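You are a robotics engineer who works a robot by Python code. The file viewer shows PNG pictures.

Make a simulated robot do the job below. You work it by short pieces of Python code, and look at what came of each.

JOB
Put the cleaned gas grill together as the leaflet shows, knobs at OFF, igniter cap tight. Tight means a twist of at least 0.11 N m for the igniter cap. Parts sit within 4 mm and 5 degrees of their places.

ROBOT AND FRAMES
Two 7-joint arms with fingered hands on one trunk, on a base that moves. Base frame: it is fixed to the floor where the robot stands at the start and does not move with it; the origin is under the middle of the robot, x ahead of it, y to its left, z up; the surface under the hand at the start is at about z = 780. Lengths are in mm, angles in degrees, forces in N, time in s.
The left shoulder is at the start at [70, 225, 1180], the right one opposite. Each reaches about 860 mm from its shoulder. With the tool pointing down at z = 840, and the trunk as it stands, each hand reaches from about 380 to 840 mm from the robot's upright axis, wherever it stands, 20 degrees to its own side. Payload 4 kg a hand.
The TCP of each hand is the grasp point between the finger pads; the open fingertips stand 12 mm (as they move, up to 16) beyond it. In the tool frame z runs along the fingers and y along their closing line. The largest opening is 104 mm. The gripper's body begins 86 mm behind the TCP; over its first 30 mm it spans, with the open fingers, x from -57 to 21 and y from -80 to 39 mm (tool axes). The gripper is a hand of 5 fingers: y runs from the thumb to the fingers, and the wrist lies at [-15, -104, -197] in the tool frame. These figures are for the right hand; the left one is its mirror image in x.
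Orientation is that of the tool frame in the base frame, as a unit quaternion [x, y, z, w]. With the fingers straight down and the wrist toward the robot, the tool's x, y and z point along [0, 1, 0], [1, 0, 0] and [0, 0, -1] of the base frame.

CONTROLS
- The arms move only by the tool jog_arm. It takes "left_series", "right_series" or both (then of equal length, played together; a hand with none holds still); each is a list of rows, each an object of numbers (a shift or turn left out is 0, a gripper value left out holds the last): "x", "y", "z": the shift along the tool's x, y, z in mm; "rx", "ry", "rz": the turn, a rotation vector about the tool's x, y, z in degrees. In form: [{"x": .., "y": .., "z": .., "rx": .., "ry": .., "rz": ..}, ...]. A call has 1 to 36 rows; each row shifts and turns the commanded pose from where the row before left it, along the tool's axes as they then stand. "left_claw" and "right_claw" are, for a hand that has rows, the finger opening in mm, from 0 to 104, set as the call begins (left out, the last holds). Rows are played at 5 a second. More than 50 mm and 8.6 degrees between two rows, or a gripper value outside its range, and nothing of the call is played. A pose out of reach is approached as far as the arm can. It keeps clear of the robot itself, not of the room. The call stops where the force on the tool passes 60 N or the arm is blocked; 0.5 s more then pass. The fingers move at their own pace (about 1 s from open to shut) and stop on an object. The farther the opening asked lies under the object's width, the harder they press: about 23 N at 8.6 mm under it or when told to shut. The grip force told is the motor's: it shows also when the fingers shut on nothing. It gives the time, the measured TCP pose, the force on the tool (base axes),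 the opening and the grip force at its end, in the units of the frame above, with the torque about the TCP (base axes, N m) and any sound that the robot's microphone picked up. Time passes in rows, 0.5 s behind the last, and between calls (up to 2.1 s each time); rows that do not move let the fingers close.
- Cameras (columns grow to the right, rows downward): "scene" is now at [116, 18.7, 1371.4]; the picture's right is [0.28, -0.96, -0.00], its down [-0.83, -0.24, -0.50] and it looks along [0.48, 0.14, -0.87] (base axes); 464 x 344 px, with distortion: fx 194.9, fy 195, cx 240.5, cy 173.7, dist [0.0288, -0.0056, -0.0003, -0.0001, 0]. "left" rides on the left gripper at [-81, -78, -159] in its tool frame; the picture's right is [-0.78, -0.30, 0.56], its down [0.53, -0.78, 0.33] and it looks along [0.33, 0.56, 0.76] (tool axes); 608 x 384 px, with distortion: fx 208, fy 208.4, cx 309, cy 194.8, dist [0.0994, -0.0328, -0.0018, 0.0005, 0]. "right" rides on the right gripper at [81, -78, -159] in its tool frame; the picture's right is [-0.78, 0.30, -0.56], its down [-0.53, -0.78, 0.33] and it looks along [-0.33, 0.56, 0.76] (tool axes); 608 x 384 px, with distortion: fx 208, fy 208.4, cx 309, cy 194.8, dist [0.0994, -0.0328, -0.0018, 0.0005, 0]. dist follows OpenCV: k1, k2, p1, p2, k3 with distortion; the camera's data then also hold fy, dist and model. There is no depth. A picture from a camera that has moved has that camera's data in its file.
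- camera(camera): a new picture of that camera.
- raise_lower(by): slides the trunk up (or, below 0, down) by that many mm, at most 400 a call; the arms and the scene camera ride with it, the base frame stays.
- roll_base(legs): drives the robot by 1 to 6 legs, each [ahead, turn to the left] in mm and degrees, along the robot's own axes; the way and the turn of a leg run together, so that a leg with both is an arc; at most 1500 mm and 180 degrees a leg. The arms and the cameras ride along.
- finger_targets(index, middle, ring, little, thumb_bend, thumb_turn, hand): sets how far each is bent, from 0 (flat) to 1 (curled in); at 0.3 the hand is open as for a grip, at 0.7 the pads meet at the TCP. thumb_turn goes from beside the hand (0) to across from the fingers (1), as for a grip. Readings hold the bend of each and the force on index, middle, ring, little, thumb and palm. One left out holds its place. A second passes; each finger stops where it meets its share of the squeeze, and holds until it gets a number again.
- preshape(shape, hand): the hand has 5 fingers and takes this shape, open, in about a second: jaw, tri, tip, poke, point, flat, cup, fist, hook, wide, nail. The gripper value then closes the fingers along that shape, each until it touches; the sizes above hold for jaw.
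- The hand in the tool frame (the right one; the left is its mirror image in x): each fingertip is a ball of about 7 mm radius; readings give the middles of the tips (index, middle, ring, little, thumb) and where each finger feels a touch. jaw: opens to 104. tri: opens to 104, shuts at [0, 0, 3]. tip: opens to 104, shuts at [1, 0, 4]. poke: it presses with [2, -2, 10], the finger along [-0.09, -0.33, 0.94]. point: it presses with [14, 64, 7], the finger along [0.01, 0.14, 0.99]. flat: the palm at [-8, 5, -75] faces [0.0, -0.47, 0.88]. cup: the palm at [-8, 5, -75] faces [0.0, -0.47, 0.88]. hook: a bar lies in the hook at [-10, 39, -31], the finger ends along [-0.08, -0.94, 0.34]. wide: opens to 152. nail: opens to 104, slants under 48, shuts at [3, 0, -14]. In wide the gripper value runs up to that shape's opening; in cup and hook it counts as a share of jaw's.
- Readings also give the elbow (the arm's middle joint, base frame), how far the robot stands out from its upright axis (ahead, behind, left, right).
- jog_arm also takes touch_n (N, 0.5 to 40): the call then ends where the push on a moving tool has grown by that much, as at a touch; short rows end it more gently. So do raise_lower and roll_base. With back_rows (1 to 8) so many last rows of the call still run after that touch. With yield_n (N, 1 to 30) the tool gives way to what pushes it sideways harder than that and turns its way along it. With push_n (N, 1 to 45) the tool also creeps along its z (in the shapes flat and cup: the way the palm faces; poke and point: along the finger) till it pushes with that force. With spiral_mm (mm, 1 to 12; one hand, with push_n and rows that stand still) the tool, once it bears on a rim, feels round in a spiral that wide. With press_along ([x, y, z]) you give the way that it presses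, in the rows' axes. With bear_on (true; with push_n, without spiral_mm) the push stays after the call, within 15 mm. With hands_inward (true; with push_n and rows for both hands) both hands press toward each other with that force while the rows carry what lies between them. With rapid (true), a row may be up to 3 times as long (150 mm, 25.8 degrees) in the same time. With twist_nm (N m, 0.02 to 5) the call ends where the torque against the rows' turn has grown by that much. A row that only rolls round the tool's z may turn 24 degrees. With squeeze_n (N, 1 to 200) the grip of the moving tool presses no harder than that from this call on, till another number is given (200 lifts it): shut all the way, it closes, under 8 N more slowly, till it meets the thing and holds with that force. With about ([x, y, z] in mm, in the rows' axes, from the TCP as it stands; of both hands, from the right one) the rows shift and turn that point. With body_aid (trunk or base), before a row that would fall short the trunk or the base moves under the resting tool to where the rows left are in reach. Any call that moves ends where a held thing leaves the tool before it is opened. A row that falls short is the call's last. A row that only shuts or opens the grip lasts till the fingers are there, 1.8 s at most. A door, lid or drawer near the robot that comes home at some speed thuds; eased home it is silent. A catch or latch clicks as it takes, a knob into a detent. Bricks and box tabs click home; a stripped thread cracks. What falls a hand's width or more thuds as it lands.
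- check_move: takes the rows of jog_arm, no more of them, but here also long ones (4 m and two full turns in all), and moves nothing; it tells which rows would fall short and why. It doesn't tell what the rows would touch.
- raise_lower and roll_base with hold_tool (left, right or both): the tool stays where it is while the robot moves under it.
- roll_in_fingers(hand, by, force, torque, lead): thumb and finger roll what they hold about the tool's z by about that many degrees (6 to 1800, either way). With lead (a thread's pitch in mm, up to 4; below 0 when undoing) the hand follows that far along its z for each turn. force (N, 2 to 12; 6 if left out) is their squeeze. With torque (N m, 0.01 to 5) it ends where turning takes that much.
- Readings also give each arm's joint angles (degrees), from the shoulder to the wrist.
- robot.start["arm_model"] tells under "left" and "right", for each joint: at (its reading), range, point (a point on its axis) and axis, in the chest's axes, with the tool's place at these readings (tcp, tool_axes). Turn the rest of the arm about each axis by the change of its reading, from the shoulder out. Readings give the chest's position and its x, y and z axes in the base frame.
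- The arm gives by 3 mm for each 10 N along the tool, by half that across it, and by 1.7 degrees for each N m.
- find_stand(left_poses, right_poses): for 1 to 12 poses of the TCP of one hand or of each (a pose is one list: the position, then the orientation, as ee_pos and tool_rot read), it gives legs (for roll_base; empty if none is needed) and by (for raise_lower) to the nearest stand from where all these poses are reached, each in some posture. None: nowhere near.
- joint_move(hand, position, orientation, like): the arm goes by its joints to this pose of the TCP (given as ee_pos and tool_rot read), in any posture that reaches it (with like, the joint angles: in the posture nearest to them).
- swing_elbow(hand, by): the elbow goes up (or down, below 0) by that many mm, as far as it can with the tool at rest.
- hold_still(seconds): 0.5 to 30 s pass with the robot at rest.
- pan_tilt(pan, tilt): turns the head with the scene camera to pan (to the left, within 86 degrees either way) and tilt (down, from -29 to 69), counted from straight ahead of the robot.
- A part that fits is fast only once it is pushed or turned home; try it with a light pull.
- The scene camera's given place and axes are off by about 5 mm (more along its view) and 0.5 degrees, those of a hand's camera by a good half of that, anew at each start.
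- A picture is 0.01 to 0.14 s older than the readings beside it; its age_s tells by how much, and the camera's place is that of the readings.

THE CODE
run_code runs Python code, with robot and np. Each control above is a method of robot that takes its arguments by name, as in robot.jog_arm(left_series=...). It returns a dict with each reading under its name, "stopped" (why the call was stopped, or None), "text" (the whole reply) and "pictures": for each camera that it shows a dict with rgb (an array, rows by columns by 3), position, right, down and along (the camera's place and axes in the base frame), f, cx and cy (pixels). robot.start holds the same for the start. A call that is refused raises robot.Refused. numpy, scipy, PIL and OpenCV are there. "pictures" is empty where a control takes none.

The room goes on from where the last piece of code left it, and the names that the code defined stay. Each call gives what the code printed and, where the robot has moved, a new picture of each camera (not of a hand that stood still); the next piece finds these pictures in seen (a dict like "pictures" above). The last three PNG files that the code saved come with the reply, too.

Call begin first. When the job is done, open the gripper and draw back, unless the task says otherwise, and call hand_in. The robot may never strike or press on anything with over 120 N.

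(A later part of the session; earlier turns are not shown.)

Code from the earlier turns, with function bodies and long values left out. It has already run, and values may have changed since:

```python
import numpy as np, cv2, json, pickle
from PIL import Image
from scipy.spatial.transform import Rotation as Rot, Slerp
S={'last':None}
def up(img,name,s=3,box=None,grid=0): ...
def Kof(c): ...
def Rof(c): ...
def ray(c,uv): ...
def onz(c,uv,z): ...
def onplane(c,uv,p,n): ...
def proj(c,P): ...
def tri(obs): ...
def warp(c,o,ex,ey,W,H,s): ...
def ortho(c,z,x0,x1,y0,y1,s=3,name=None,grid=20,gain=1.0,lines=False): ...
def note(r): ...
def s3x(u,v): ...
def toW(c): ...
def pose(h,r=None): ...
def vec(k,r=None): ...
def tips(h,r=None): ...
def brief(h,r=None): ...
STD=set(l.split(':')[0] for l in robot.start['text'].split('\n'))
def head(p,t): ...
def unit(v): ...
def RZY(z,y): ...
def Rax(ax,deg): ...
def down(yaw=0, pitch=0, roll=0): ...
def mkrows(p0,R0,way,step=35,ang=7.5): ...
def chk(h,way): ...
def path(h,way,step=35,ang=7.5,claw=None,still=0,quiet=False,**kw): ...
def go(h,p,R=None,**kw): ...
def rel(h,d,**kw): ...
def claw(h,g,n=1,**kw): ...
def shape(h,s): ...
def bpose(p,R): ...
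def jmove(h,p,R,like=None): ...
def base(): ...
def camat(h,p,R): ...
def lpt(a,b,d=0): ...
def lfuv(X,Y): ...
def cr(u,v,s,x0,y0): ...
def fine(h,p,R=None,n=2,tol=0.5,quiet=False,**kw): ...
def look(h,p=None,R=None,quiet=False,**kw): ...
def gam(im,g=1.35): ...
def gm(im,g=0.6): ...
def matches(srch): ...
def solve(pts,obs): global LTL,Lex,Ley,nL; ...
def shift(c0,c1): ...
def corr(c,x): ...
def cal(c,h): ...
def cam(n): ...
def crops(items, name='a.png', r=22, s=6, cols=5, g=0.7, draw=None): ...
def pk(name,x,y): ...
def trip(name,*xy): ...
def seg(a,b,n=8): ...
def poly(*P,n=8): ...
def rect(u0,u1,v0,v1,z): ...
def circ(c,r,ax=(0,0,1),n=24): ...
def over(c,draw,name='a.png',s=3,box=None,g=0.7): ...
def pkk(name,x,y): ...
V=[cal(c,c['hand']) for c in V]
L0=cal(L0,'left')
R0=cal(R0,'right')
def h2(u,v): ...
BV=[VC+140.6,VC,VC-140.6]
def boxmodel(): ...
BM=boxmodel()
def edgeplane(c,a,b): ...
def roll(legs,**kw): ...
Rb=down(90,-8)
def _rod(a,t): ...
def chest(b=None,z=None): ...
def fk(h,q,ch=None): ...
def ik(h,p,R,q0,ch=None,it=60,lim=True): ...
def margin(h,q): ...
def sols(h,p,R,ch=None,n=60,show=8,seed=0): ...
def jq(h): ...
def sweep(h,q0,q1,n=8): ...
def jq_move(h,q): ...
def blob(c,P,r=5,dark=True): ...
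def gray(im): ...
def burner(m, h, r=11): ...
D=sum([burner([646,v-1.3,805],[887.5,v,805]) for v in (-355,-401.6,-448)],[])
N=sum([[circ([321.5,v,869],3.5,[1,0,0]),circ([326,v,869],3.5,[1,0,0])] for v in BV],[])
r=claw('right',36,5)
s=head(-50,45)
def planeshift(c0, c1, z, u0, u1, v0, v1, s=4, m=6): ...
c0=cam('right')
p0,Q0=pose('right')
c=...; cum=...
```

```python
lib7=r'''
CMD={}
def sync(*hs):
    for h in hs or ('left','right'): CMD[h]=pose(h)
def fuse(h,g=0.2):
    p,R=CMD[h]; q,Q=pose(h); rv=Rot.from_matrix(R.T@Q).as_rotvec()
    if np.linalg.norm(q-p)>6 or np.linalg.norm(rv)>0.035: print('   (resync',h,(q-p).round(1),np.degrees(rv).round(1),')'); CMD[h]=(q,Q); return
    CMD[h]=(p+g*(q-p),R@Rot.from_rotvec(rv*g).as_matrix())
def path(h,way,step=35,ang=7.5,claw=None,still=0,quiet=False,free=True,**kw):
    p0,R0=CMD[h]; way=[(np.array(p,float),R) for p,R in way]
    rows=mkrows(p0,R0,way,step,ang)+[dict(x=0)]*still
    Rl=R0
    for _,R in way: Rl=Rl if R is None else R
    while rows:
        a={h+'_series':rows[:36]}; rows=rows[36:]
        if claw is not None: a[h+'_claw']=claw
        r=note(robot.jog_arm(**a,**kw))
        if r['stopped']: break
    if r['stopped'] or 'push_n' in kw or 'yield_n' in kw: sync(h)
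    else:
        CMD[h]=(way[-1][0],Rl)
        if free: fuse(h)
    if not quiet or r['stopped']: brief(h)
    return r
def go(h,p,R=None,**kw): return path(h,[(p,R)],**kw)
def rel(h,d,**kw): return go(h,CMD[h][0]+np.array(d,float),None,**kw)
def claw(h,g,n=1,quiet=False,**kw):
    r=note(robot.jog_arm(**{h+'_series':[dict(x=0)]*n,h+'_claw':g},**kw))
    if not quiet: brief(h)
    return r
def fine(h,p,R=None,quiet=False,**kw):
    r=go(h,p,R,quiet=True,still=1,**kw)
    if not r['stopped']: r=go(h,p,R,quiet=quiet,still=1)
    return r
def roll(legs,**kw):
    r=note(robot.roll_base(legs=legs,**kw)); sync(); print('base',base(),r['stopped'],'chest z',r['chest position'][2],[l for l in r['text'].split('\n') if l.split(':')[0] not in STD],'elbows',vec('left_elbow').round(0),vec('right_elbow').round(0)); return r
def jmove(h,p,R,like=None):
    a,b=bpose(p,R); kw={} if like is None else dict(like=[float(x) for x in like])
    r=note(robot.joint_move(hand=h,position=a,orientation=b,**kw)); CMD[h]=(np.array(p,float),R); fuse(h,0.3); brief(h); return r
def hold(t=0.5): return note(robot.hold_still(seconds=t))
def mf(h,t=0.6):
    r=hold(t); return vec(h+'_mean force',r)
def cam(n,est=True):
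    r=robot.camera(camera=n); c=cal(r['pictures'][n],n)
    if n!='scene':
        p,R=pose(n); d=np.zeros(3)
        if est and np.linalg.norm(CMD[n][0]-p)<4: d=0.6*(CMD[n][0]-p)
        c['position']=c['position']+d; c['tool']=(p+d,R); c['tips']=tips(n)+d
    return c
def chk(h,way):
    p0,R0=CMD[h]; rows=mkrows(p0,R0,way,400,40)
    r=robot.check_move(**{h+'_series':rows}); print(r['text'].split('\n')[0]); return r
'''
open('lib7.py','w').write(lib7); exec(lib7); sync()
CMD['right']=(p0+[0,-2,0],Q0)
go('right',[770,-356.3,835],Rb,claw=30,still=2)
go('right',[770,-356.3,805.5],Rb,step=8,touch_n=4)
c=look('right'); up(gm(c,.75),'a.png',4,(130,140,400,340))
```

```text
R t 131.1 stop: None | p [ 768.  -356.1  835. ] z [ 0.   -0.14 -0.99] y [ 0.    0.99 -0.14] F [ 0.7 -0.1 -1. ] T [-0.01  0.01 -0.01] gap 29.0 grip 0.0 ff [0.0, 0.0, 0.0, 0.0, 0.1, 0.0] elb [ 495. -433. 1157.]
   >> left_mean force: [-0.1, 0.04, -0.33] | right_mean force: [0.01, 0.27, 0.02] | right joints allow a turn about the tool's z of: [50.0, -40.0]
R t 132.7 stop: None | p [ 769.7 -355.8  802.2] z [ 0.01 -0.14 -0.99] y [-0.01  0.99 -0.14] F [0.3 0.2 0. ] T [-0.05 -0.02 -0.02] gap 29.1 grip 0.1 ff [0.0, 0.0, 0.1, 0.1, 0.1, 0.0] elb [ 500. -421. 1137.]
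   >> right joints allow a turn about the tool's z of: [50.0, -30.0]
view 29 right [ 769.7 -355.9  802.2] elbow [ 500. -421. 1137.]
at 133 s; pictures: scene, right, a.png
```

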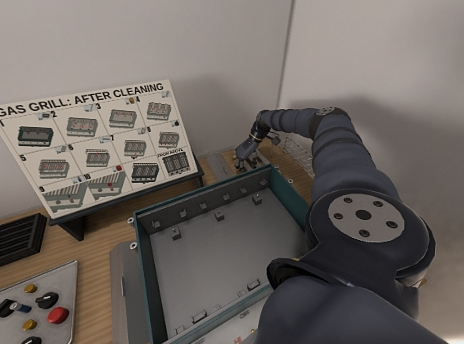

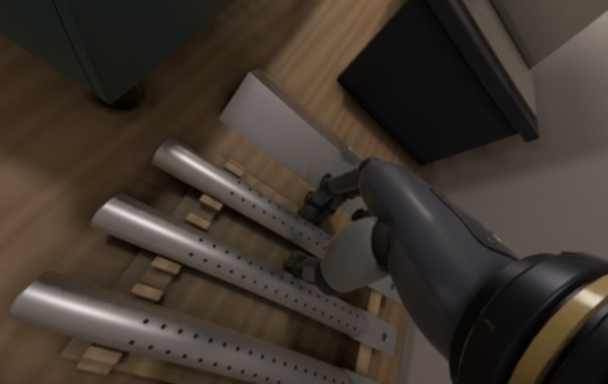

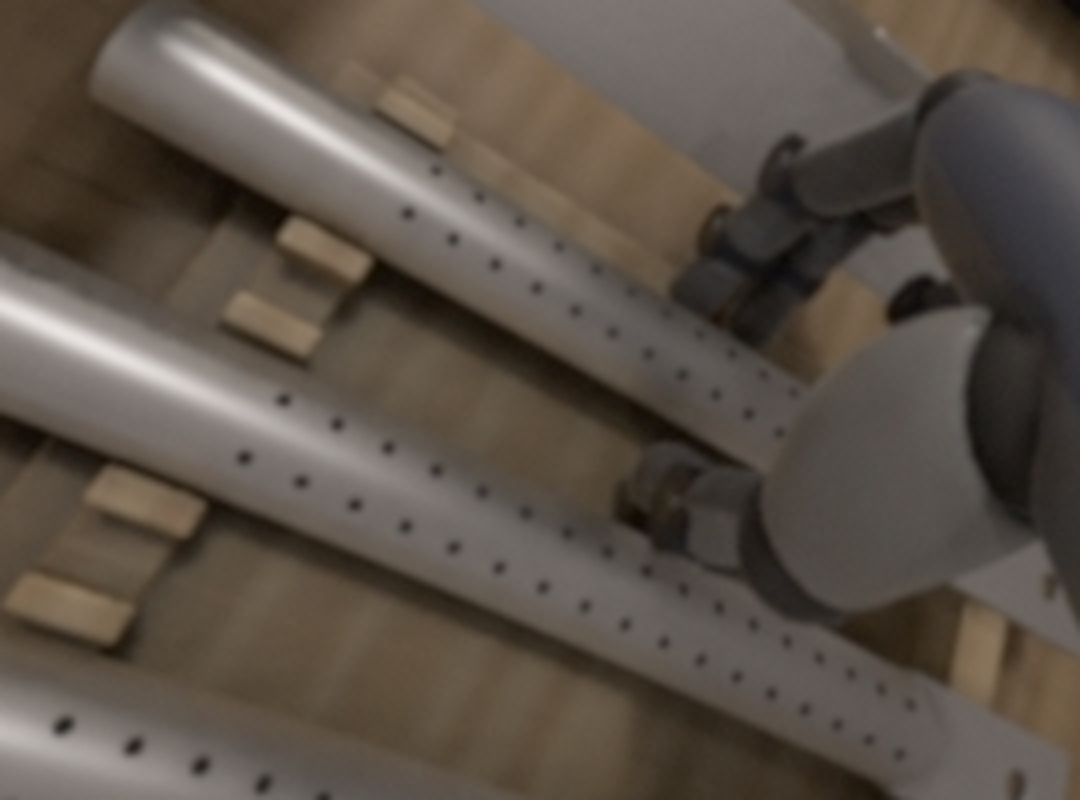

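```python
f0=mf('right')
r=claw('right',0,6,squeeze_n=16); print(r['right_fingertips'])
g0=look('right')
rel('right',[0,0,30],step=8); print('weight',mf('right')-f0)
g1=look('right'); print(S['last']['right_fingertips'])
Image.fromarray(np.vstack([cv2.resize(gm(g,.75)[120:330,130:420],None,fx=3,fy=3,interpolation=cv2.INTER_CUBIC) for g in (g0,g1)])).save('a.png')
```

```text
R t 136.2 stop: None | p [ 769.6 -356.   801.9] z [ 0.01 -0.14 -0.99] y [-0.01  0.99 -0.14] F [ 0.1 -0.5  0.5] T [-0.02  0.01  0.03] gap 16.4 grip 16.0 ff [7.8, 6.5, 0.1, 0.1, 14.6, 0.1] elb [ 498. -419. 1139.]
   >> left_mean force: [-0.02, -0.06, 0.08] | right_mean force: [-0.04, -0.04, -0.14] | right_touch: [[7.8, 9.1, 1.9], [-10.0, 9.3, 1.9], -, -, [0.5, -10.5, 2.2]] | right joints allow a turn about the tool's z of: [50.0, -30.0]
[[8.2, 12.7, 3.7], [-9.2, 13.6, 2.9], [-25.2, -3.9, -65.0], [-37.0, -6.1, -70.2], [-1.1, -16.1, 2.0]]
view 30 right [ 769.6 -356.   801.9] elbow [ 498. -419. 1139.]
R t 138.0 stop: None | p [ 768.8 -359.3  837.2] z [ 0.01 -0.14 -0.99] y [-0.01  0.99 -0.14] F [ 0.6  0.2 -0.9] T [-0.01 -0.05 -0.01] gap 16.4 grip 15.8 ff [8.1, 6.4, 0.0, 0.1, 14.6, 0.1] elb [ 493. -434. 1153.]
   >> right_touch: [[8.8, 9.7, 1.6], [-9.2, 10.5, 2.1], -, -, [0.2, -10.6, 1.9]] | right joints allow a turn about the tool's z of: [50.0, -40.0]
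weight [-0.08  0.82 -1.48]
view 31 right [ 769.  -359.   836.8] elbow [ 492. -430. 1153.]
[[8.9, 12.4, 4.1], [-9.2, 13.6, 2.9], [-24.8, -3.9, -65.0], [-37.1, -5.8, -71.7], [0.5, -16.4, 3.2]]
at 139 s; pictures: scene, right, a.png
```

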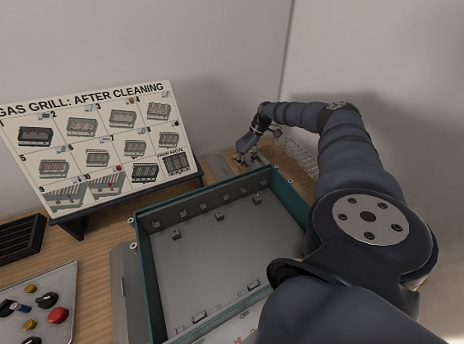

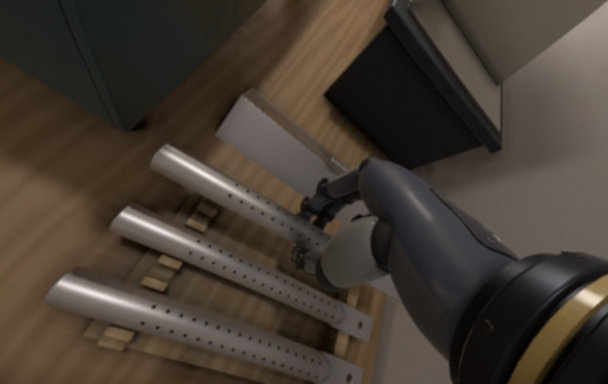

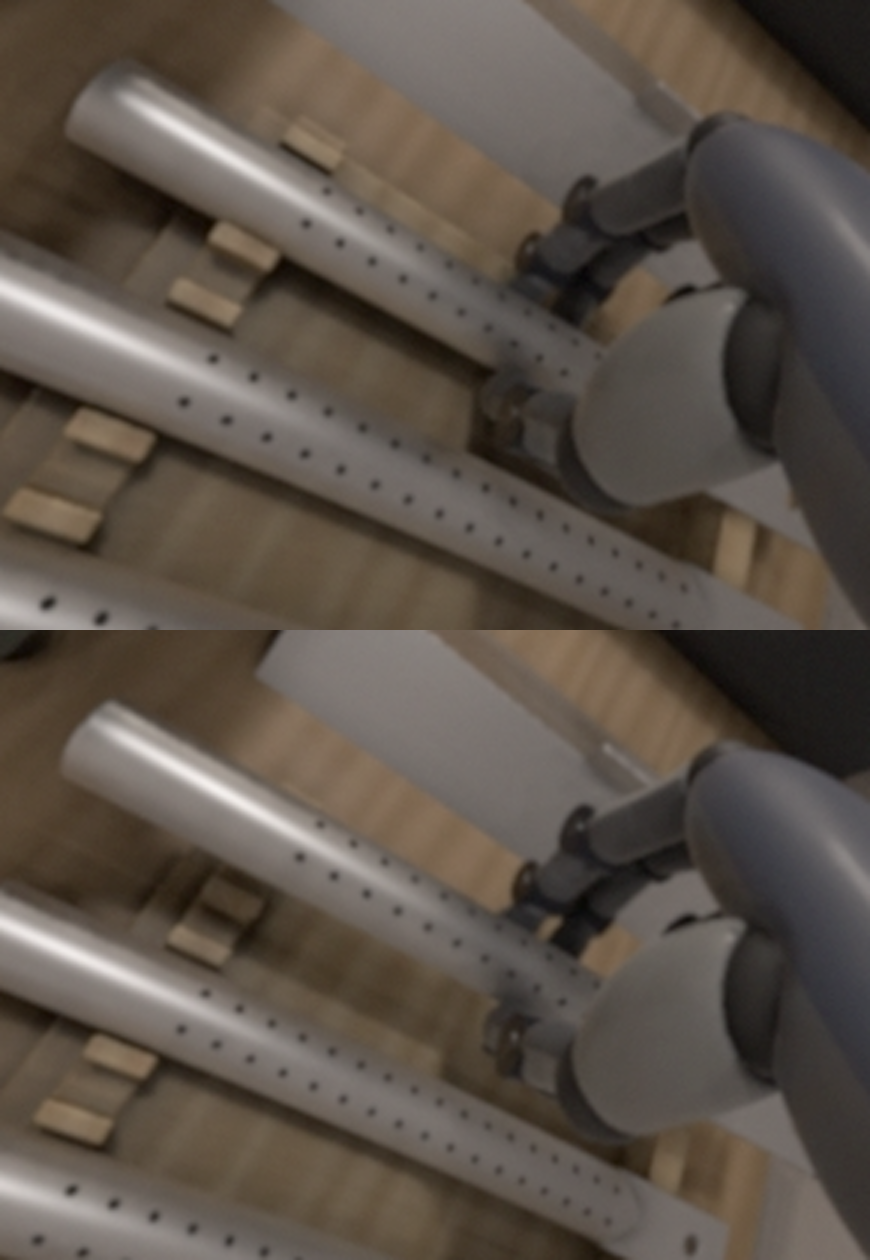

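```python
path('right',[([765,-356,1030],Rb),([600,-200,1040],Rb)],step=25)
look('right'); print(S['last']['right_fingertips'])
def toQ():
    roll([[0,-20-base()[2]]],hold_tool='right')
    go('right',[480,-160,1040],CMD['right'][1],quiet=True,step=25)
    roll([[-130,0]],hold_tool='right')
    roll([[0,28]],hold_tool='right')
    brief('right'); brief('left')
toQ(); print(jq('right'),jq('left'))
s=head(-20,55)
```

```text
R t 143.0 stop: None | p [ 599.5 -198.7 1041.2] z [ 0.   -0.15 -0.99] y [ 0.    0.99 -0.15] F [-0.5  0.3 -1.4] T [-0.01 -0.05 -0.02] gap 15.2 grip 15.9 ff [9.3, 5.5, 0.0, 0.1, 14.9, 0.0] elb [ 409. -497. 1193.]
   >> right_touch: [[7.5, 8.9, 2.1], [-9.3, 8.5, 1.6], -, -, [-0.3, -11.6, 1.8]] | right joints allow a turn about the tool's z of: [180.0, -150.0]
view 32 right [ 598.5 -198.  1040.8] elbow [ 409. -497. 1193.]
[[7.8, 13.5, 3.9], [-9.0, 12.6, 4.4], [-24.8, -3.9, -65.0], [-37.1, -5.8, -71.7], [0.5, -16.4, 3.2]]
base [102.39 -19.24 -20.1 ] None chest z 1188.3 ['right_touch: [[8.0, 8.8, 1.6], [-9.5, 8.7, 1.5], -, -, [0.0, -11.8, 1.6]]'] elbows [ 300.  462. 1051.] [ 357. -450. 1222.]
base [-21.32  20.68 -20.2 ] None chest z 1184.5 ['right_touch: [[9.3, 9.0, 1.9], [-9.3, 9.1, 2.0], -, -, [0.9, -11.5, 1.9]]'] elbows [ 180.  505. 1047.] [ 236. -403. 1218.]
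base [-21.29  26.21   8.5 ] None chest z 1183.1 ['right_touch: [[8.2, 8.1, 2.2], [-9.6, 9.5, 1.4], -, -, [0.2, -11.2, 2.1]]'] elbows [ -73.  541. 1049.] [ 283. -451. 1207.]
R t 160.4 stop: None | p [ 481.2 -153.  1041.3] z [ 0.   -0.14 -0.99] y [-0.01  0.99 -0.14] F [-0.4  0.9 -1.7] T [ 0.01 -0.01 -0.01] gap 15.0 grip 16.0 ff [9.6, 4.8, 0.1, 0.0, 14.4, 0.0] elb [ 283. -451. 1207.]
   >> right_touch: [[8.2, 8.1, 2.2], [-9.6, 9.5, 1.4], -, -, [0.2, -11.2, 2.1]]
L t 160.4 stop: None | p [ 250.5  430.7 1081.1] z [ 0.13 -0.11 -0.99] y [ 0.78 -0.61  0.17] F [-0.9  0.2  0.3] T [0.   0.02 0.01] gap 9.6 grip 0.1 ff [0.0, 0.0, 0.1, 0.0, 0.0, 0.0] elb [ -73.  541. 1049.]
   >> right_touch: [[8.2, 8.1, 2.2], [-9.6, 9.5, 1.4], -, -, [0.2, -11.2, 2.1]]
[ 98.3  63.9 -88.3 105.  114.7 -75.8 -41.6] [-23.4  61.4  61.5 128.3 109.8 -90.2 -21. ]
at 162 s; pictures: scene, right, left
```

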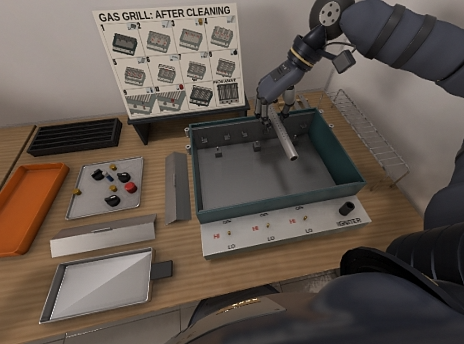

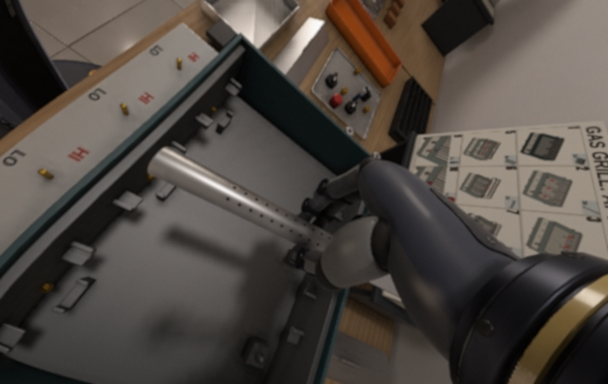

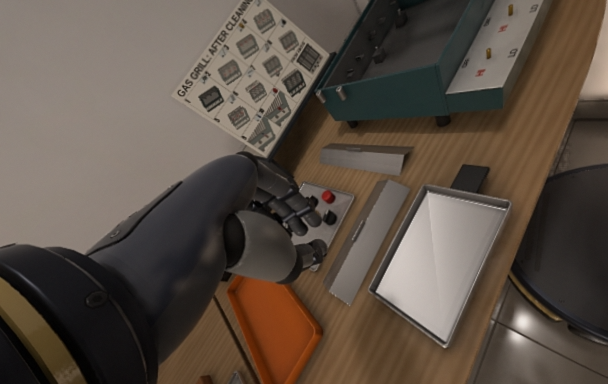

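```python
go('right',[452,-280,1000],Rb,step=25)
Ro=down(-60,30)
chk('left',[([450,200,1080],down(-50,20)),([630,-120,1020],Ro)])
path('left',[([450,200,1080],down(-50,20)),([630,-120,1020],Ro)])
l=look('left'); g=look('right'); s=head(-25,50)
up(gm(l,.75),'a.png',4,(300,0,608,260),20)
```

```text
R t 163.5 stop: None | p [ 452.5 -277.9 1000.5] z [ 0.   -0.14 -0.99] y [ 0.    0.99 -0.14] F [ 0.2  0.7 -2. ] T [-0.01 -0.03  0.02] gap 15.0 grip 15.7 ff [10.0, 4.1, 0.0, 0.0, 14.1, 0.0] elb [ 190. -503. 1186.]
   >> right_touch: [[8.3, 9.0, 1.9], [-8.3, 9.2, 0.9], -, -, [0.8, -11.6, 0.7]] | right joints allow a turn about the tool's z of: [200.0, -140.0]
every row is in reach
L t 168.9 stop: None | p [ 626.4 -119.2 1020.3] z [ 0.25 -0.43 -0.87] y [ 0.43 -0.75  0.5 ] F [ 0.3  0.8 -1. ] T [ 0.01  0.01 -0.04] gap 9.6 grip 0.1 ff [0.1, 0.1, 0.0, 0.0, 0.0, 0.0] elb [ 324.  256. 1061.]
   >> right_touch: [[8.5, 12.6, -18.2], [-10.7, 13.6, -13.4], -, -, [1.1, -4.7, -10.8]] | left joints allow a turn about the tool's z of: [40.0, -70.0]
view 33 left [ 627.6 -120.4 1020.6] elbow [ 324.  256. 1061.]
view 34 right [ 452.5 -278.2 1000.4] elbow [ 194. -501. 1186.]
at 171 s; pictures: scene, right, left, a.png
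```

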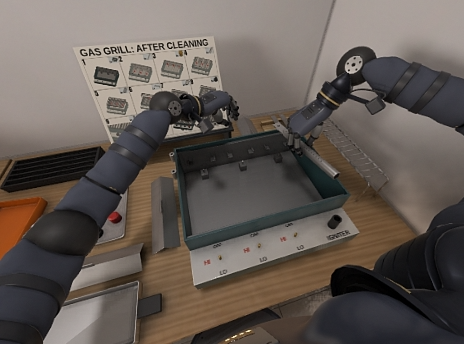

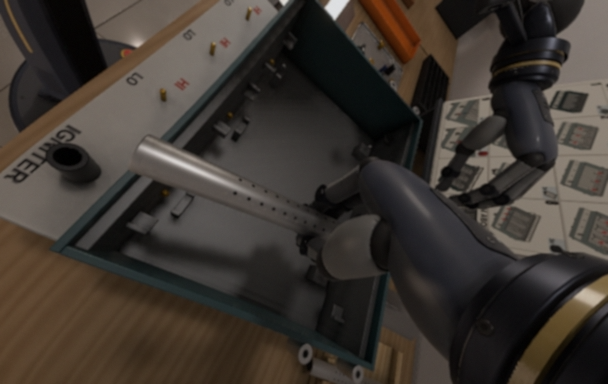

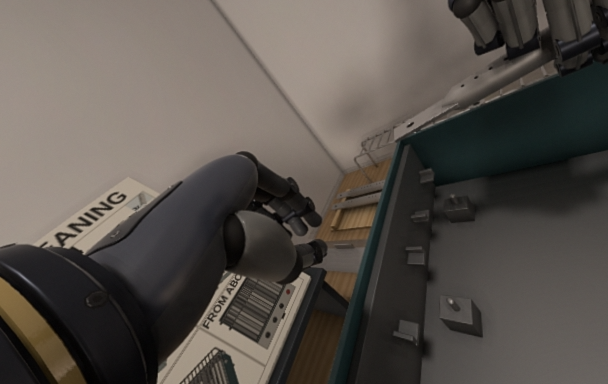

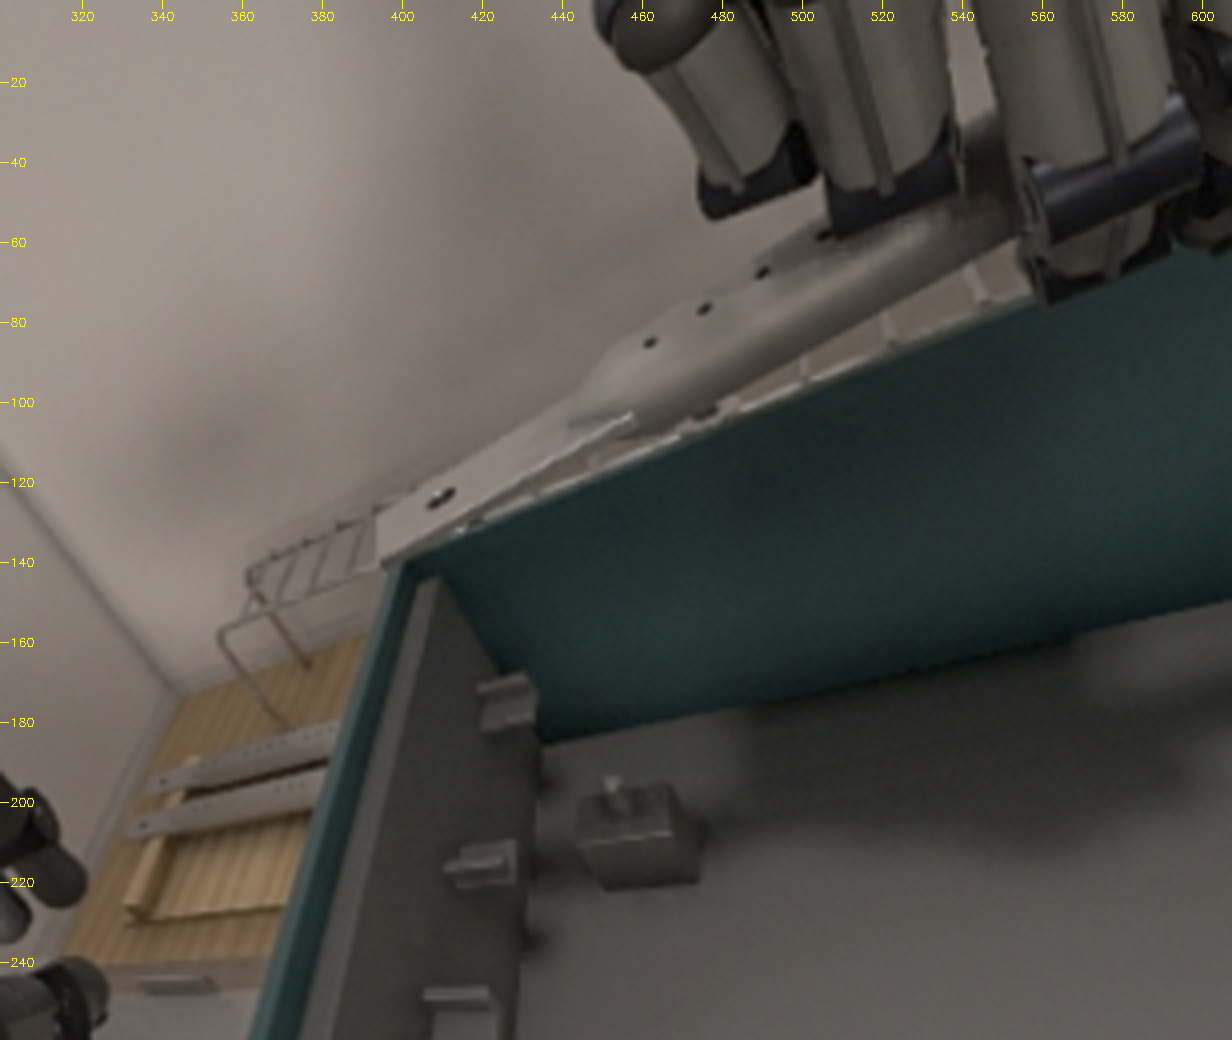

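```python
brief('right'); print(S['last']['right_fingertips'])
hold(2); brief('right')
g2=look('right')
Image.fromarray(np.vstack([cv2.resize(gm(x,.75)[120:330,120:420],None,fx=3,fy=3,interpolation=cv2.INTER_CUBIC) for x in (V[32],g2)])).save('a.png')
up(gm(s,.8),'b.png',8,(260,100,360,190),10)
print(tri([(l,(410,124)),(s,(284,124))]))
```

```text
R t 171.0 stop: None | p [ 452.5 -278.2 1000.4] z [ 0.01 -0.14 -0.99] y [ 0.    0.99 -0.14] F [-0.1 -0.1 -2. ] T [ 0.   -0.04 -0.04] gap 2.9 grip 15.7 ff [8.9, 2.1, 0.1, 0.0, 14.9, 0.0] elb [ 194. -501. 1186.]
   >> right_touch: [[8.9, 12.6, -17.6], [-10.8, 13.9, -13.6], -, -, [0.7, -4.9, -11.3]]
[[9.9, 5.9, 3.5], [-9.0, 2.5, 0.5], [-24.8, -3.9, -65.0], [-37.1, -5.8, -71.7], [1.0, -2.7, 0.5]]
R t 173.0 stop: None | p [ 452.5 -278.2 1000.4] z [ 0.01 -0.14 -0.99] y [ 0.    0.99 -0.14] F [ 0.2  0.2 -2.1] T [-0.01  0.02  0.01] gap 3.4 grip 15.8 ff [8.7, 2.2, 2.3, 0.1, 15.5, 0.0] elb [ 194. -501. 1186.]
   >> left_mean force: [-0.24, 0.01, 0.17] | right_mean force: [0.06, -0.08, -1.09] | right_touch: [[10.5, 12.5, -19.5], [-9.9, 14.3, -14.1], [-30.0, 5.9, -38.7], -, [0.6, -4.8, -11.5]]
view 35 right [ 452.5 -278.2 1000.4] elbow [ 194. -501. 1186.]
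(array([ 573.7 , -281.43, 1004.16]), [2.1, 0.8])
at 173 s; pictures: scene, a.png, b.png
```

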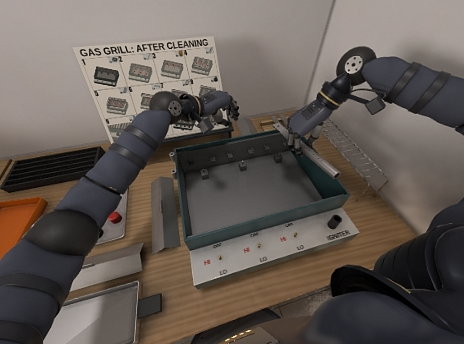

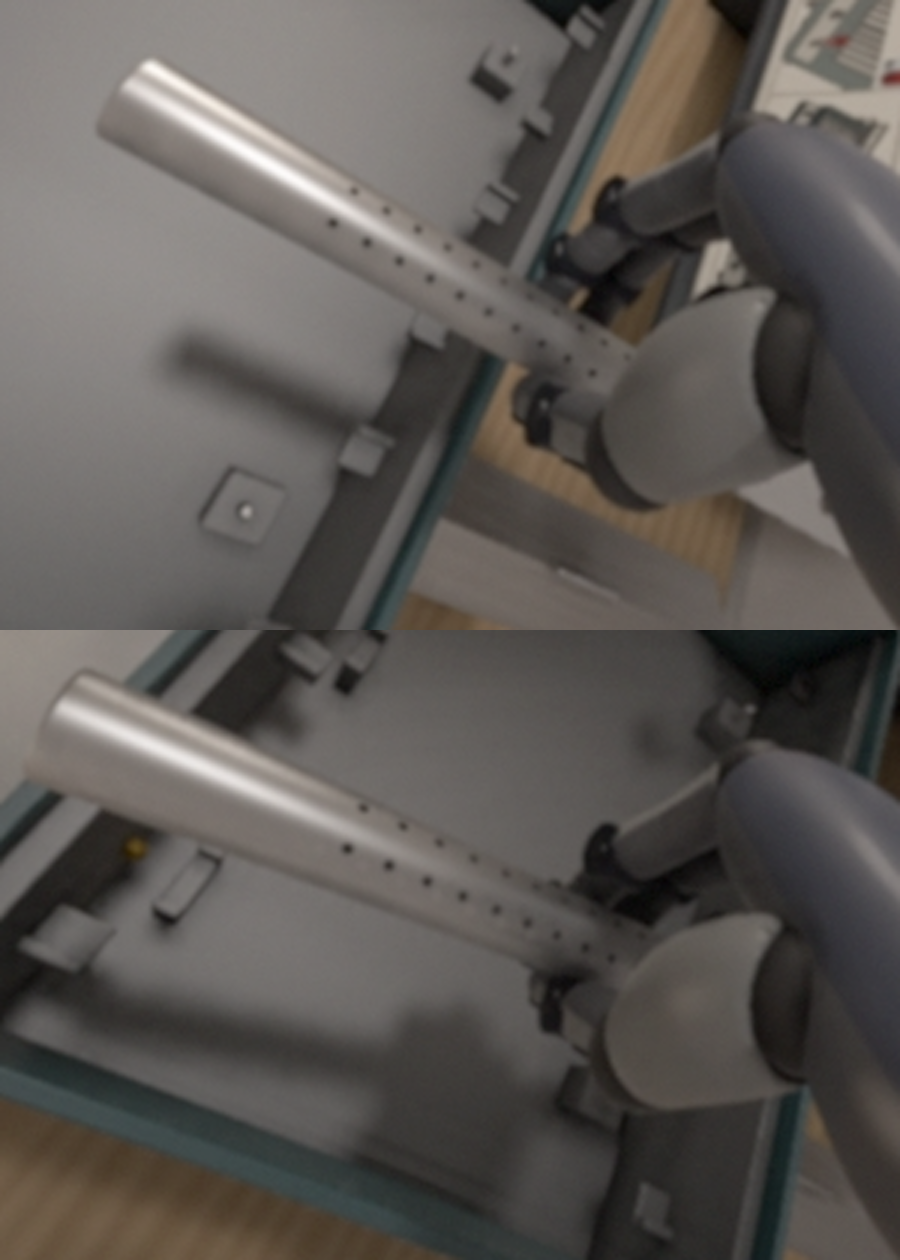

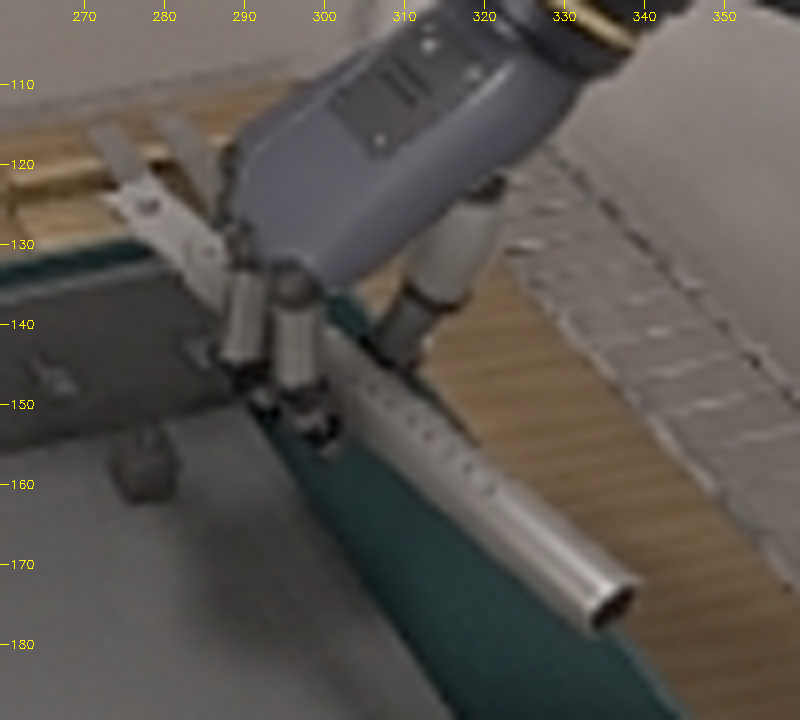

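```python
lib8=r'''
from scipy.optimize import least_squares
def gray(im): return cv2.cvtColor(im,cv2.COLOR_RGB2GRAY).astype(np.float32)
def blob(c,P,r=3,dark=True):
    uv=proj(c,P) if len(P)==3 else np.array(P,float); g=cv2.GaussianBlur(gray(c['rgb']),(0,0),0.7); g=g-cv2.GaussianBlur(g,(0,0),3); x,y=np.round(uv).astype(int)
    s=-1 if dark else 1; w=s*g[y-r:y+r+1,x-r:x+r+1]
    j,i=np.unravel_index(w.argmax(),w.shape); x,y=x-r+i,y-r+j
    w=s*g[y-2:y+3,x-2:x+3]; w=np.clip(w-w.max()*0.4,0,None); jj,ii=np.mgrid[-2:3,-2:3]
    return np.array((x+(w*ii).sum()/w.sum(),y+(w*jj).sum()/w.sum()))
def fitpose(obs,t0,R0,prior=(30,30),fs=1.0):
    # obs: (cam, model point, uv)
    def T(x): return np.array(t0,float)+x[:3],Rot.from_rotvec(np.radians(x[3:])).as_matrix()@R0
    def f(x):
        t,R=T(x); return np.r_[np.concatenate([proj(c,t+R@np.array(m,float))-uv for c,m,uv in obs]),x[:3]/prior[0],x[3:]/prior[1]]
    s=least_squares(f,np.zeros(6),loss='soft_l1',f_scale=fs); t,R=T(s.x)
    return t,R,np.linalg.norm(f(s.x)[:-6].reshape(-1,2),axis=1).round(1)
def xf(D,t,R): return [t+np.array(L,float).reshape(-1,3)@R.T for L in D]
def ypr(R): return Rot.from_matrix(R).as_euler('ZYX',degrees=True)
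def port(k,s): return np.array([50.5+9*k,4.85*s,9.9])
HOLE=np.array([241.5,0,1.])
BUR=[circ([0,0,0],11,[1,0,0]),circ(HOLE,3),poly([205,12,1],[259,12,1],[259,-12,1],[205,-12,1])]+[[port(k,s)] for k in range(17) for s in (1,-1)]
def intool(h,t,R,P=None):
    p,Q=P or CMD[h]; return Q.T@(t-p),Q.T@R
def toolfor(tR,t,R):
    Q=R@tR[1].T; return np.array(t,float)-Q@tR[0],Q
'''
open('lib8.py','w').write(lib8); exec(lib8)
l=look('left'); g=look('right'); s=cam('scene')
def c3(x,y): return cr(x,y-630,3,120,120)
obs=[(g,port(k,1),blob(g,c3(*xy),2)) for k,xy in enumerate([(362,807),(403,826),(440,843),(474,859)])]+[(g,port(k,-1),blob(g,c3(*xy),2)) for k,xy in enumerate([(347,848),(389,865),(427,882),(463,896),(496,910),(527,923),(556,935),(585,947),(611,958)])]
obs+=[(l,HOLE,blob(l,(410,124),3)),(s,HOLE,blob(s,(277.8,124.8),1))]+[(l,port(16-k,1),blob(l,xy,3)) for k,xy in enumerate([(461.7,85),(475.5,76.5),(490,67.5)])]+[(s,(0,0,0),(335.6,174.7))]
t,R,e=fitpose(obs,[330,-290,1020],np.eye(3)); print(t,ypr(R),e,'hole',t+R@HOLE)
over(g,xf(BUR,t,R),'a.png',4,(110,110,420,310)); over(l,xf(BUR,t,R),'b.png',4,(360,20,560,170))
brief('right')
```

```text
view 36 left [ 627.5 -120.5 1020.6] elbow [ 324.  256. 1061.]
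view 37 right [ 452.5 -278.2 1000.4] elbow [ 194. -501. 1186.]
[ 325.93 -296.23 1029.17] [ 9.88  4.18 -5.54] [1.1 0.6 0.4 0.4 1.3 0.9 0.5 0.2 0.1 0.2 0.4 0.7 0.5 0.8 0.  1.2 1.1 0.8 1.3] hole [ 563.28 -254.81 1012.58]
R t 174.5 stop: None | p [ 452.5 -278.2 1000.4] z [ 0.01 -0.14 -0.99] y [ 0.    0.99 -0.14] F [-0.5  0.  -1.1] T [-0.03 -0.02 -0.02] gap 2.9 grip 15.7 ff [8.8, 2.2, 0.0, 0.0, 15.7, 0.1] elb [ 194. -501. 1186.]
   >> left_mean force: [0.36, -0.05, -0.17] | right_mean force: [-0.14, 0.12, -1.46] | right_touch: [[9.2, 13.5, -19.1], [-8.8, 14.3, -13.1], -, -, [1.2, -5.3, -10.5]]
at 174 s; pictures: scene, a.png, b.png
```

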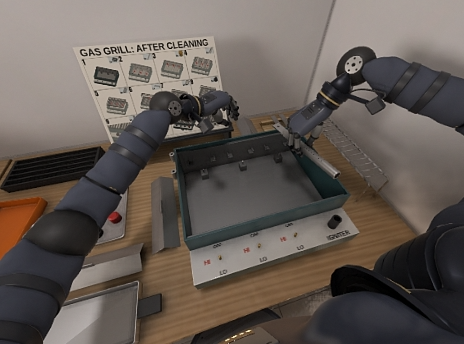

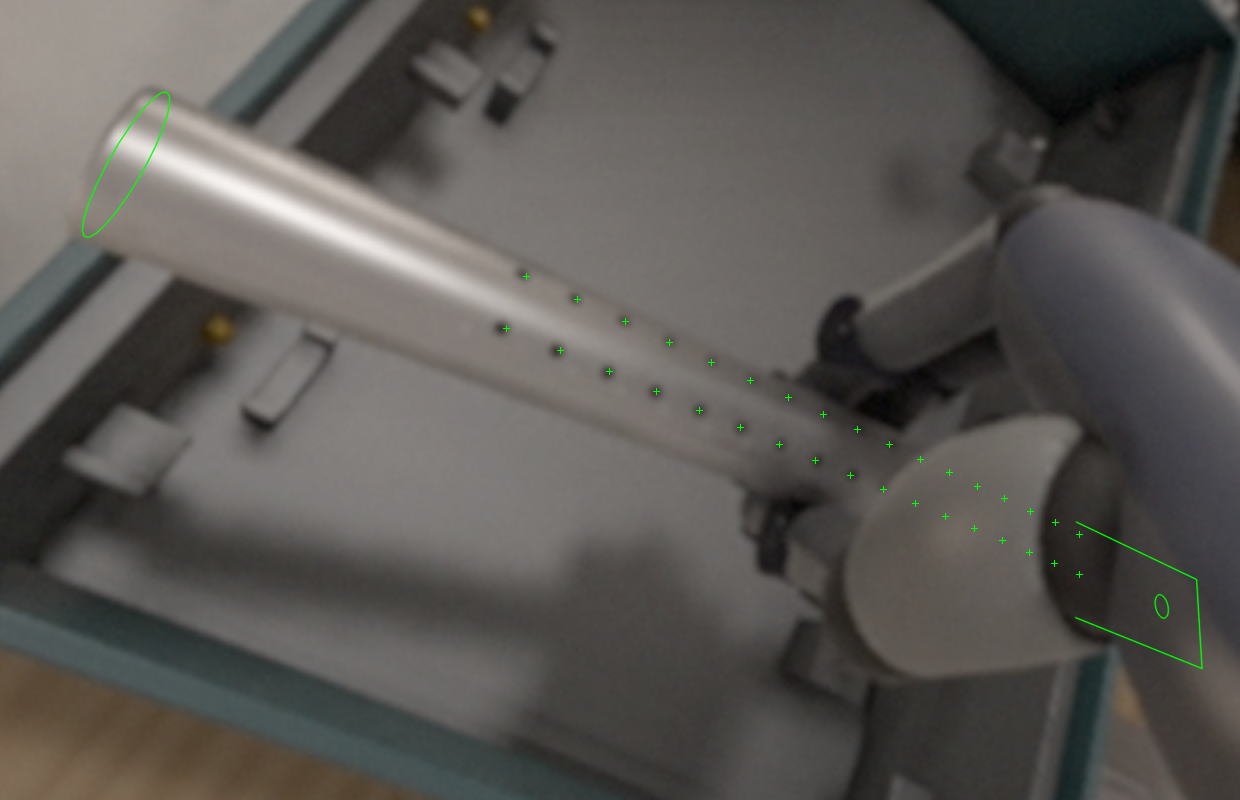

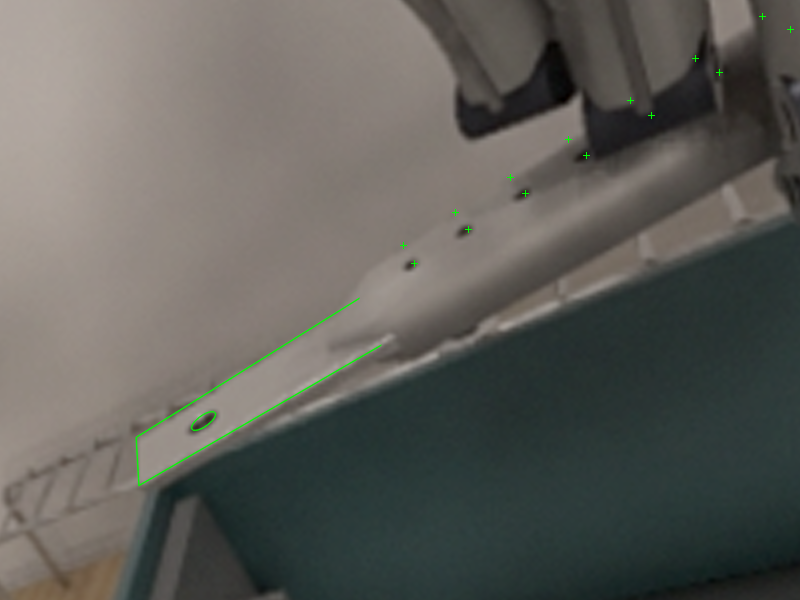

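```python
def Rypr(y,p,r): return Rot.from_euler('ZYX',[y,p,r],degrees=True).as_matrix()
BH=intool('right',t,R)
def fitb(cams,BH,r=2,draw=True):
    p,Q=CMD['right']; t0,R0=p+Q@BH[0],Q@BH[1]; obs=[]
    for c in cams:
        if c['hand']=='right': ms=[port(k,1) for k in range(4)]+[port(k,-1) for k in range(8)]
        elif c['hand']=='left': ms=[HOLE]+[port(k,1) for k in (16,15,14)]
        else: ms=[HOLE]
        for m in ms:
            try: obs.append((c,m,blob(c,t0+R0@m,r if c['hand']!='scene' else 1)))
            except Exception as ex: pass
    t,R,e=fitpose(obs,t0,R0,prior=(5,3)); print('mouth',t.round(1),'ypr',ypr(R).round(1),'hole',(t+R@HOLE).round(1),e)
    return t,R
p,Q=toolfor(BH,[333,BV[2],975],Rypr(0,-3,-5.5)); go('right',p,Q,step=15,ang=3)
p,Q=toolfor(BH,[333,BV[2],903],Rypr(0,-3,-5.5)); go('right',p,Q,step=10,touch_n=3)
l=look('left'); g=look('right'); s=cam('scene')
t,R=fitb([l,g],BH)
over(g,xf(BUR,t,R)+BM,'a.png',4,(90,110,420,340)); over(l,xf(BUR,t,R)+BM,'b.png',5,(390,110,608,240))
```

```text
R t 176.0 stop: None | p [ 462.2 -287.3  962.6] z [ 0.1  -0.13 -0.99] y [ 0.19  0.98 -0.11] F [-0.2 -0.1 -1.6] T [-0.01 -0.03  0.  ] gap 2.9 grip 15.7 ff [8.8, 2.2, 0.2, 0.1, 15.6, 0.0] elb [ 166. -511. 1180.]
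   >> right_touch: [[10.0, 12.8, -19.6], [-9.3, 14.6, -12.7], -, -, [1.3, -5.3, -11.4]] | right joints allow a turn about the tool's z of: [180.0, -150.0]
R t 179.3 stop: None | p [ 463.3 -286.9  888.1] z [ 0.1  -0.14 -0.99] y [ 0.19  0.97 -0.12] F [ 0.3  0.9 -1. ] T [-0.01 -0.02 -0.01] gap 3.1 grip 15.5 ff [9.0, 2.4, 0.0, 0.1, 15.0, 0.0] elb [ 172. -508. 1174.]
   >> right_touch: [[9.7, 14.7, -19.6], [-9.4, 13.4, -13.0], -, -, [0.8, -4.6, -12.6]] | right joints allow a turn about the tool's z of: [180.0, -150.0]
view 38 left [ 627.5 -120.5 1020.6] elbow [ 324.  256. 1061.]
view 39 right [ 463.9 -287.   889.1] elbow [ 172. -508. 1174.]
mouth [ 334.9 -278.2  901.8] ypr [-1.  -2.8 -5. ] hole [ 576.  -282.2  914.7] [0.3 0.9 0.8 1.2 1.  0.5 0.4 0.3 1.1 0.7 0.5 0.2 0.3 0.4 0.6 0.9]
at 180 s; pictures: scene, right, a.png, b.png
```

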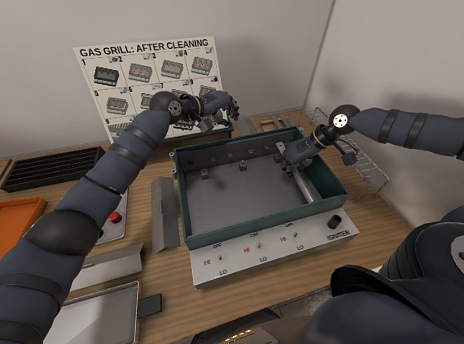

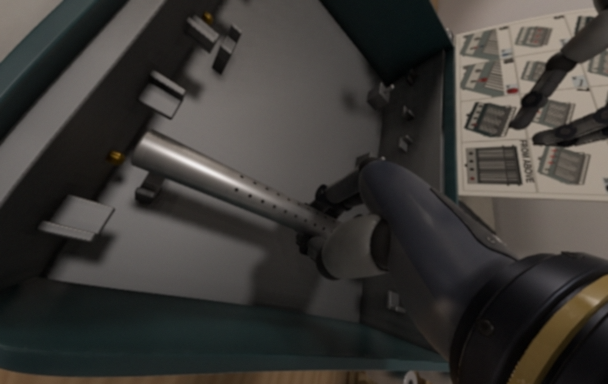

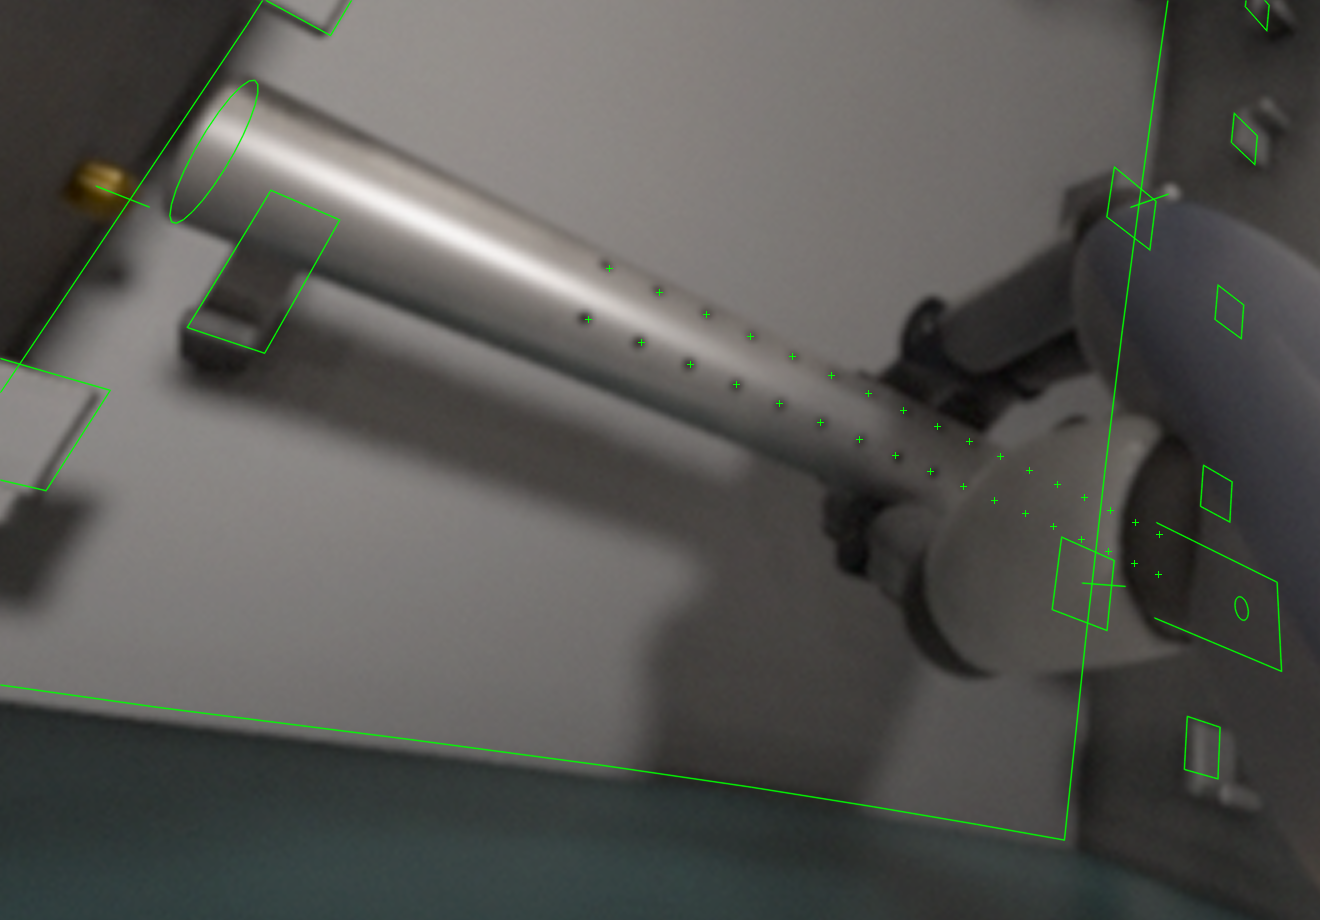

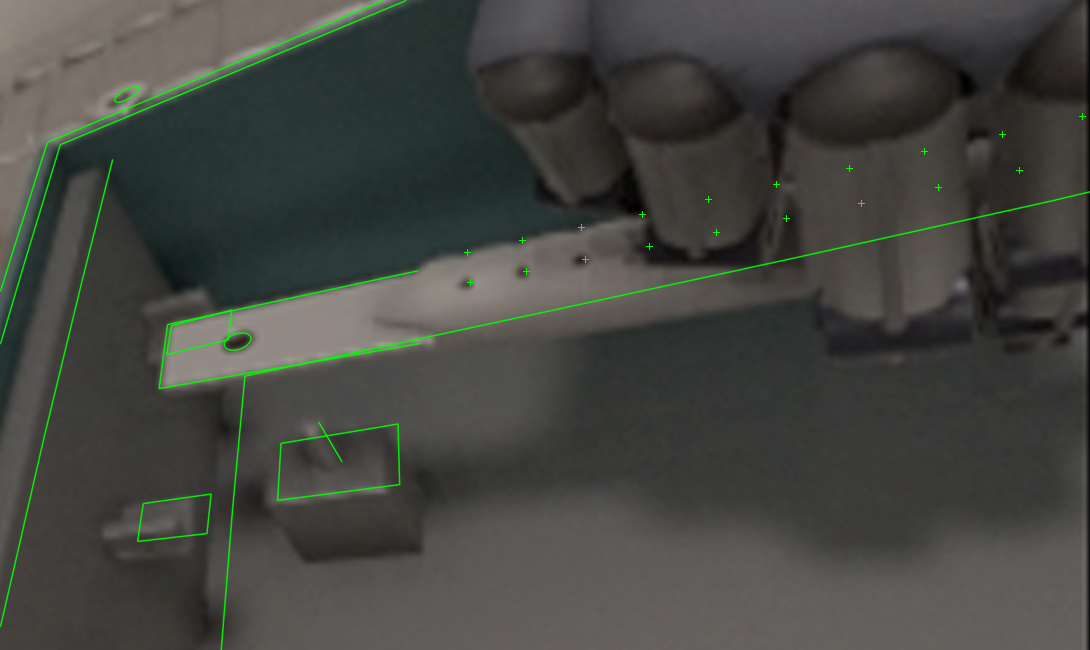

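```python
def anchor(c,obs,pt=2.0,pr=0.2,quiet=False):
    def f(x): return np.r_[np.concatenate([proj(corr(c,x),np.array(P,float))-uv for P,uv in obs])/0.3,x[:3]/pt,x[3:]/pr]
    x=least_squares(f,np.zeros(6)).x
    if not quiet: print('anchor',x,(f(x)[:-6]*0.3).round(1))
    return corr(c,x)
ST=[np.array([568.6,v,883.]) for v in BV]
def studs(c,ks,r=4): return [(ST[k],blob(c,ST[k],r,False)) for k in ks]
print(studs(V[33],(1,2)),studs(l,(1,2)),[proj(l,ST[k]) for k in (1,2)])
la=anchor(l,studs(V[33],(1,2)))
LA=la
def lcam():
    c=look('left',quiet=True); d=dict(LA); d['rgb']=c['rgb']; return d
t,R=fitb([la,g],BH); BH=intool('right',t,R)
p,Q=toolfor(BH,[331,BV[2],877],Rypr(0,-3.5,-5.5)); go('right',p,Q,step=6,touch_n=3)
la=lcam(); g=look('right'); t,R=fitb([la,g],BH)
over(g,xf(BUR,t,R)+BM,'a.png',4,(90,110,420,340)); over(la,xf(BUR,t,R)+BM,'b.png',8,(400,150,540,240))
```

```text
[(array([ 568.6, -139.8,  883. ]), array([450.77, 301.28])), (array([ 568.6, -280.4,  883. ]), array([452.52, 195.53]))] [(array([ 568.6, -139.8,  883. ]), array([450.67, 301.19])), (array([ 568.6, -280.4,  883. ]), array([452.23, 195.92]))] [array([451.97, 299.12]), array([453.65, 194.33])]
anchor [ 1.37 -1.4   0.8   0.06  0.07 -0.  ] [-0.  -0.1  0.1  0.1]
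mouth [ 333.9 -278.8  904.2] ypr [-1.  -2.4 -5.2] hole [ 575.1 -283.   915.3] [0.8 0.3 0.3 0.7 0.3 0.2 0.3 0.3 0.5 0.4 0.3 0.1 0.1 0.1 0.3 0.5]
R t 181.8 stop: None | p [ 459.9 -285.3  863. ] z [ 0.13 -0.14 -0.98] y [ 0.18  0.98 -0.12] F [-0.3 -0.5 -1.4] T [ 0.02 -0.02  0.03] gap 3.1 grip 16.3 ff [8.8, 2.4, 0.1, 0.0, 15.3, 0.1] elb [ 173. -508. 1170.]
   >> right_touch: [[8.6, 14.6, -20.0], [-9.2, 13.7, -12.8], -, -, [1.2, -5.1, -12.4]] | right joints allow a turn about the tool's z of: [180.0, -160.0]
view 41 right [ 459.9 -285.5  863. ] elbow [ 173. -508. 1170.]
mouth [ 330.  -280.8  881.7] ypr [ 0.4 -2.1 -5.8] hole [ 571.3 -278.9  891.5] [1.4 0.2 0.3 0.4 0.4 0.3 0.3 0.4 0.2 0.2 0.1 0.2 0.2 0.1 0.1 0.4]
at 183 s; pictures: scene, right, a.png, b.png
```

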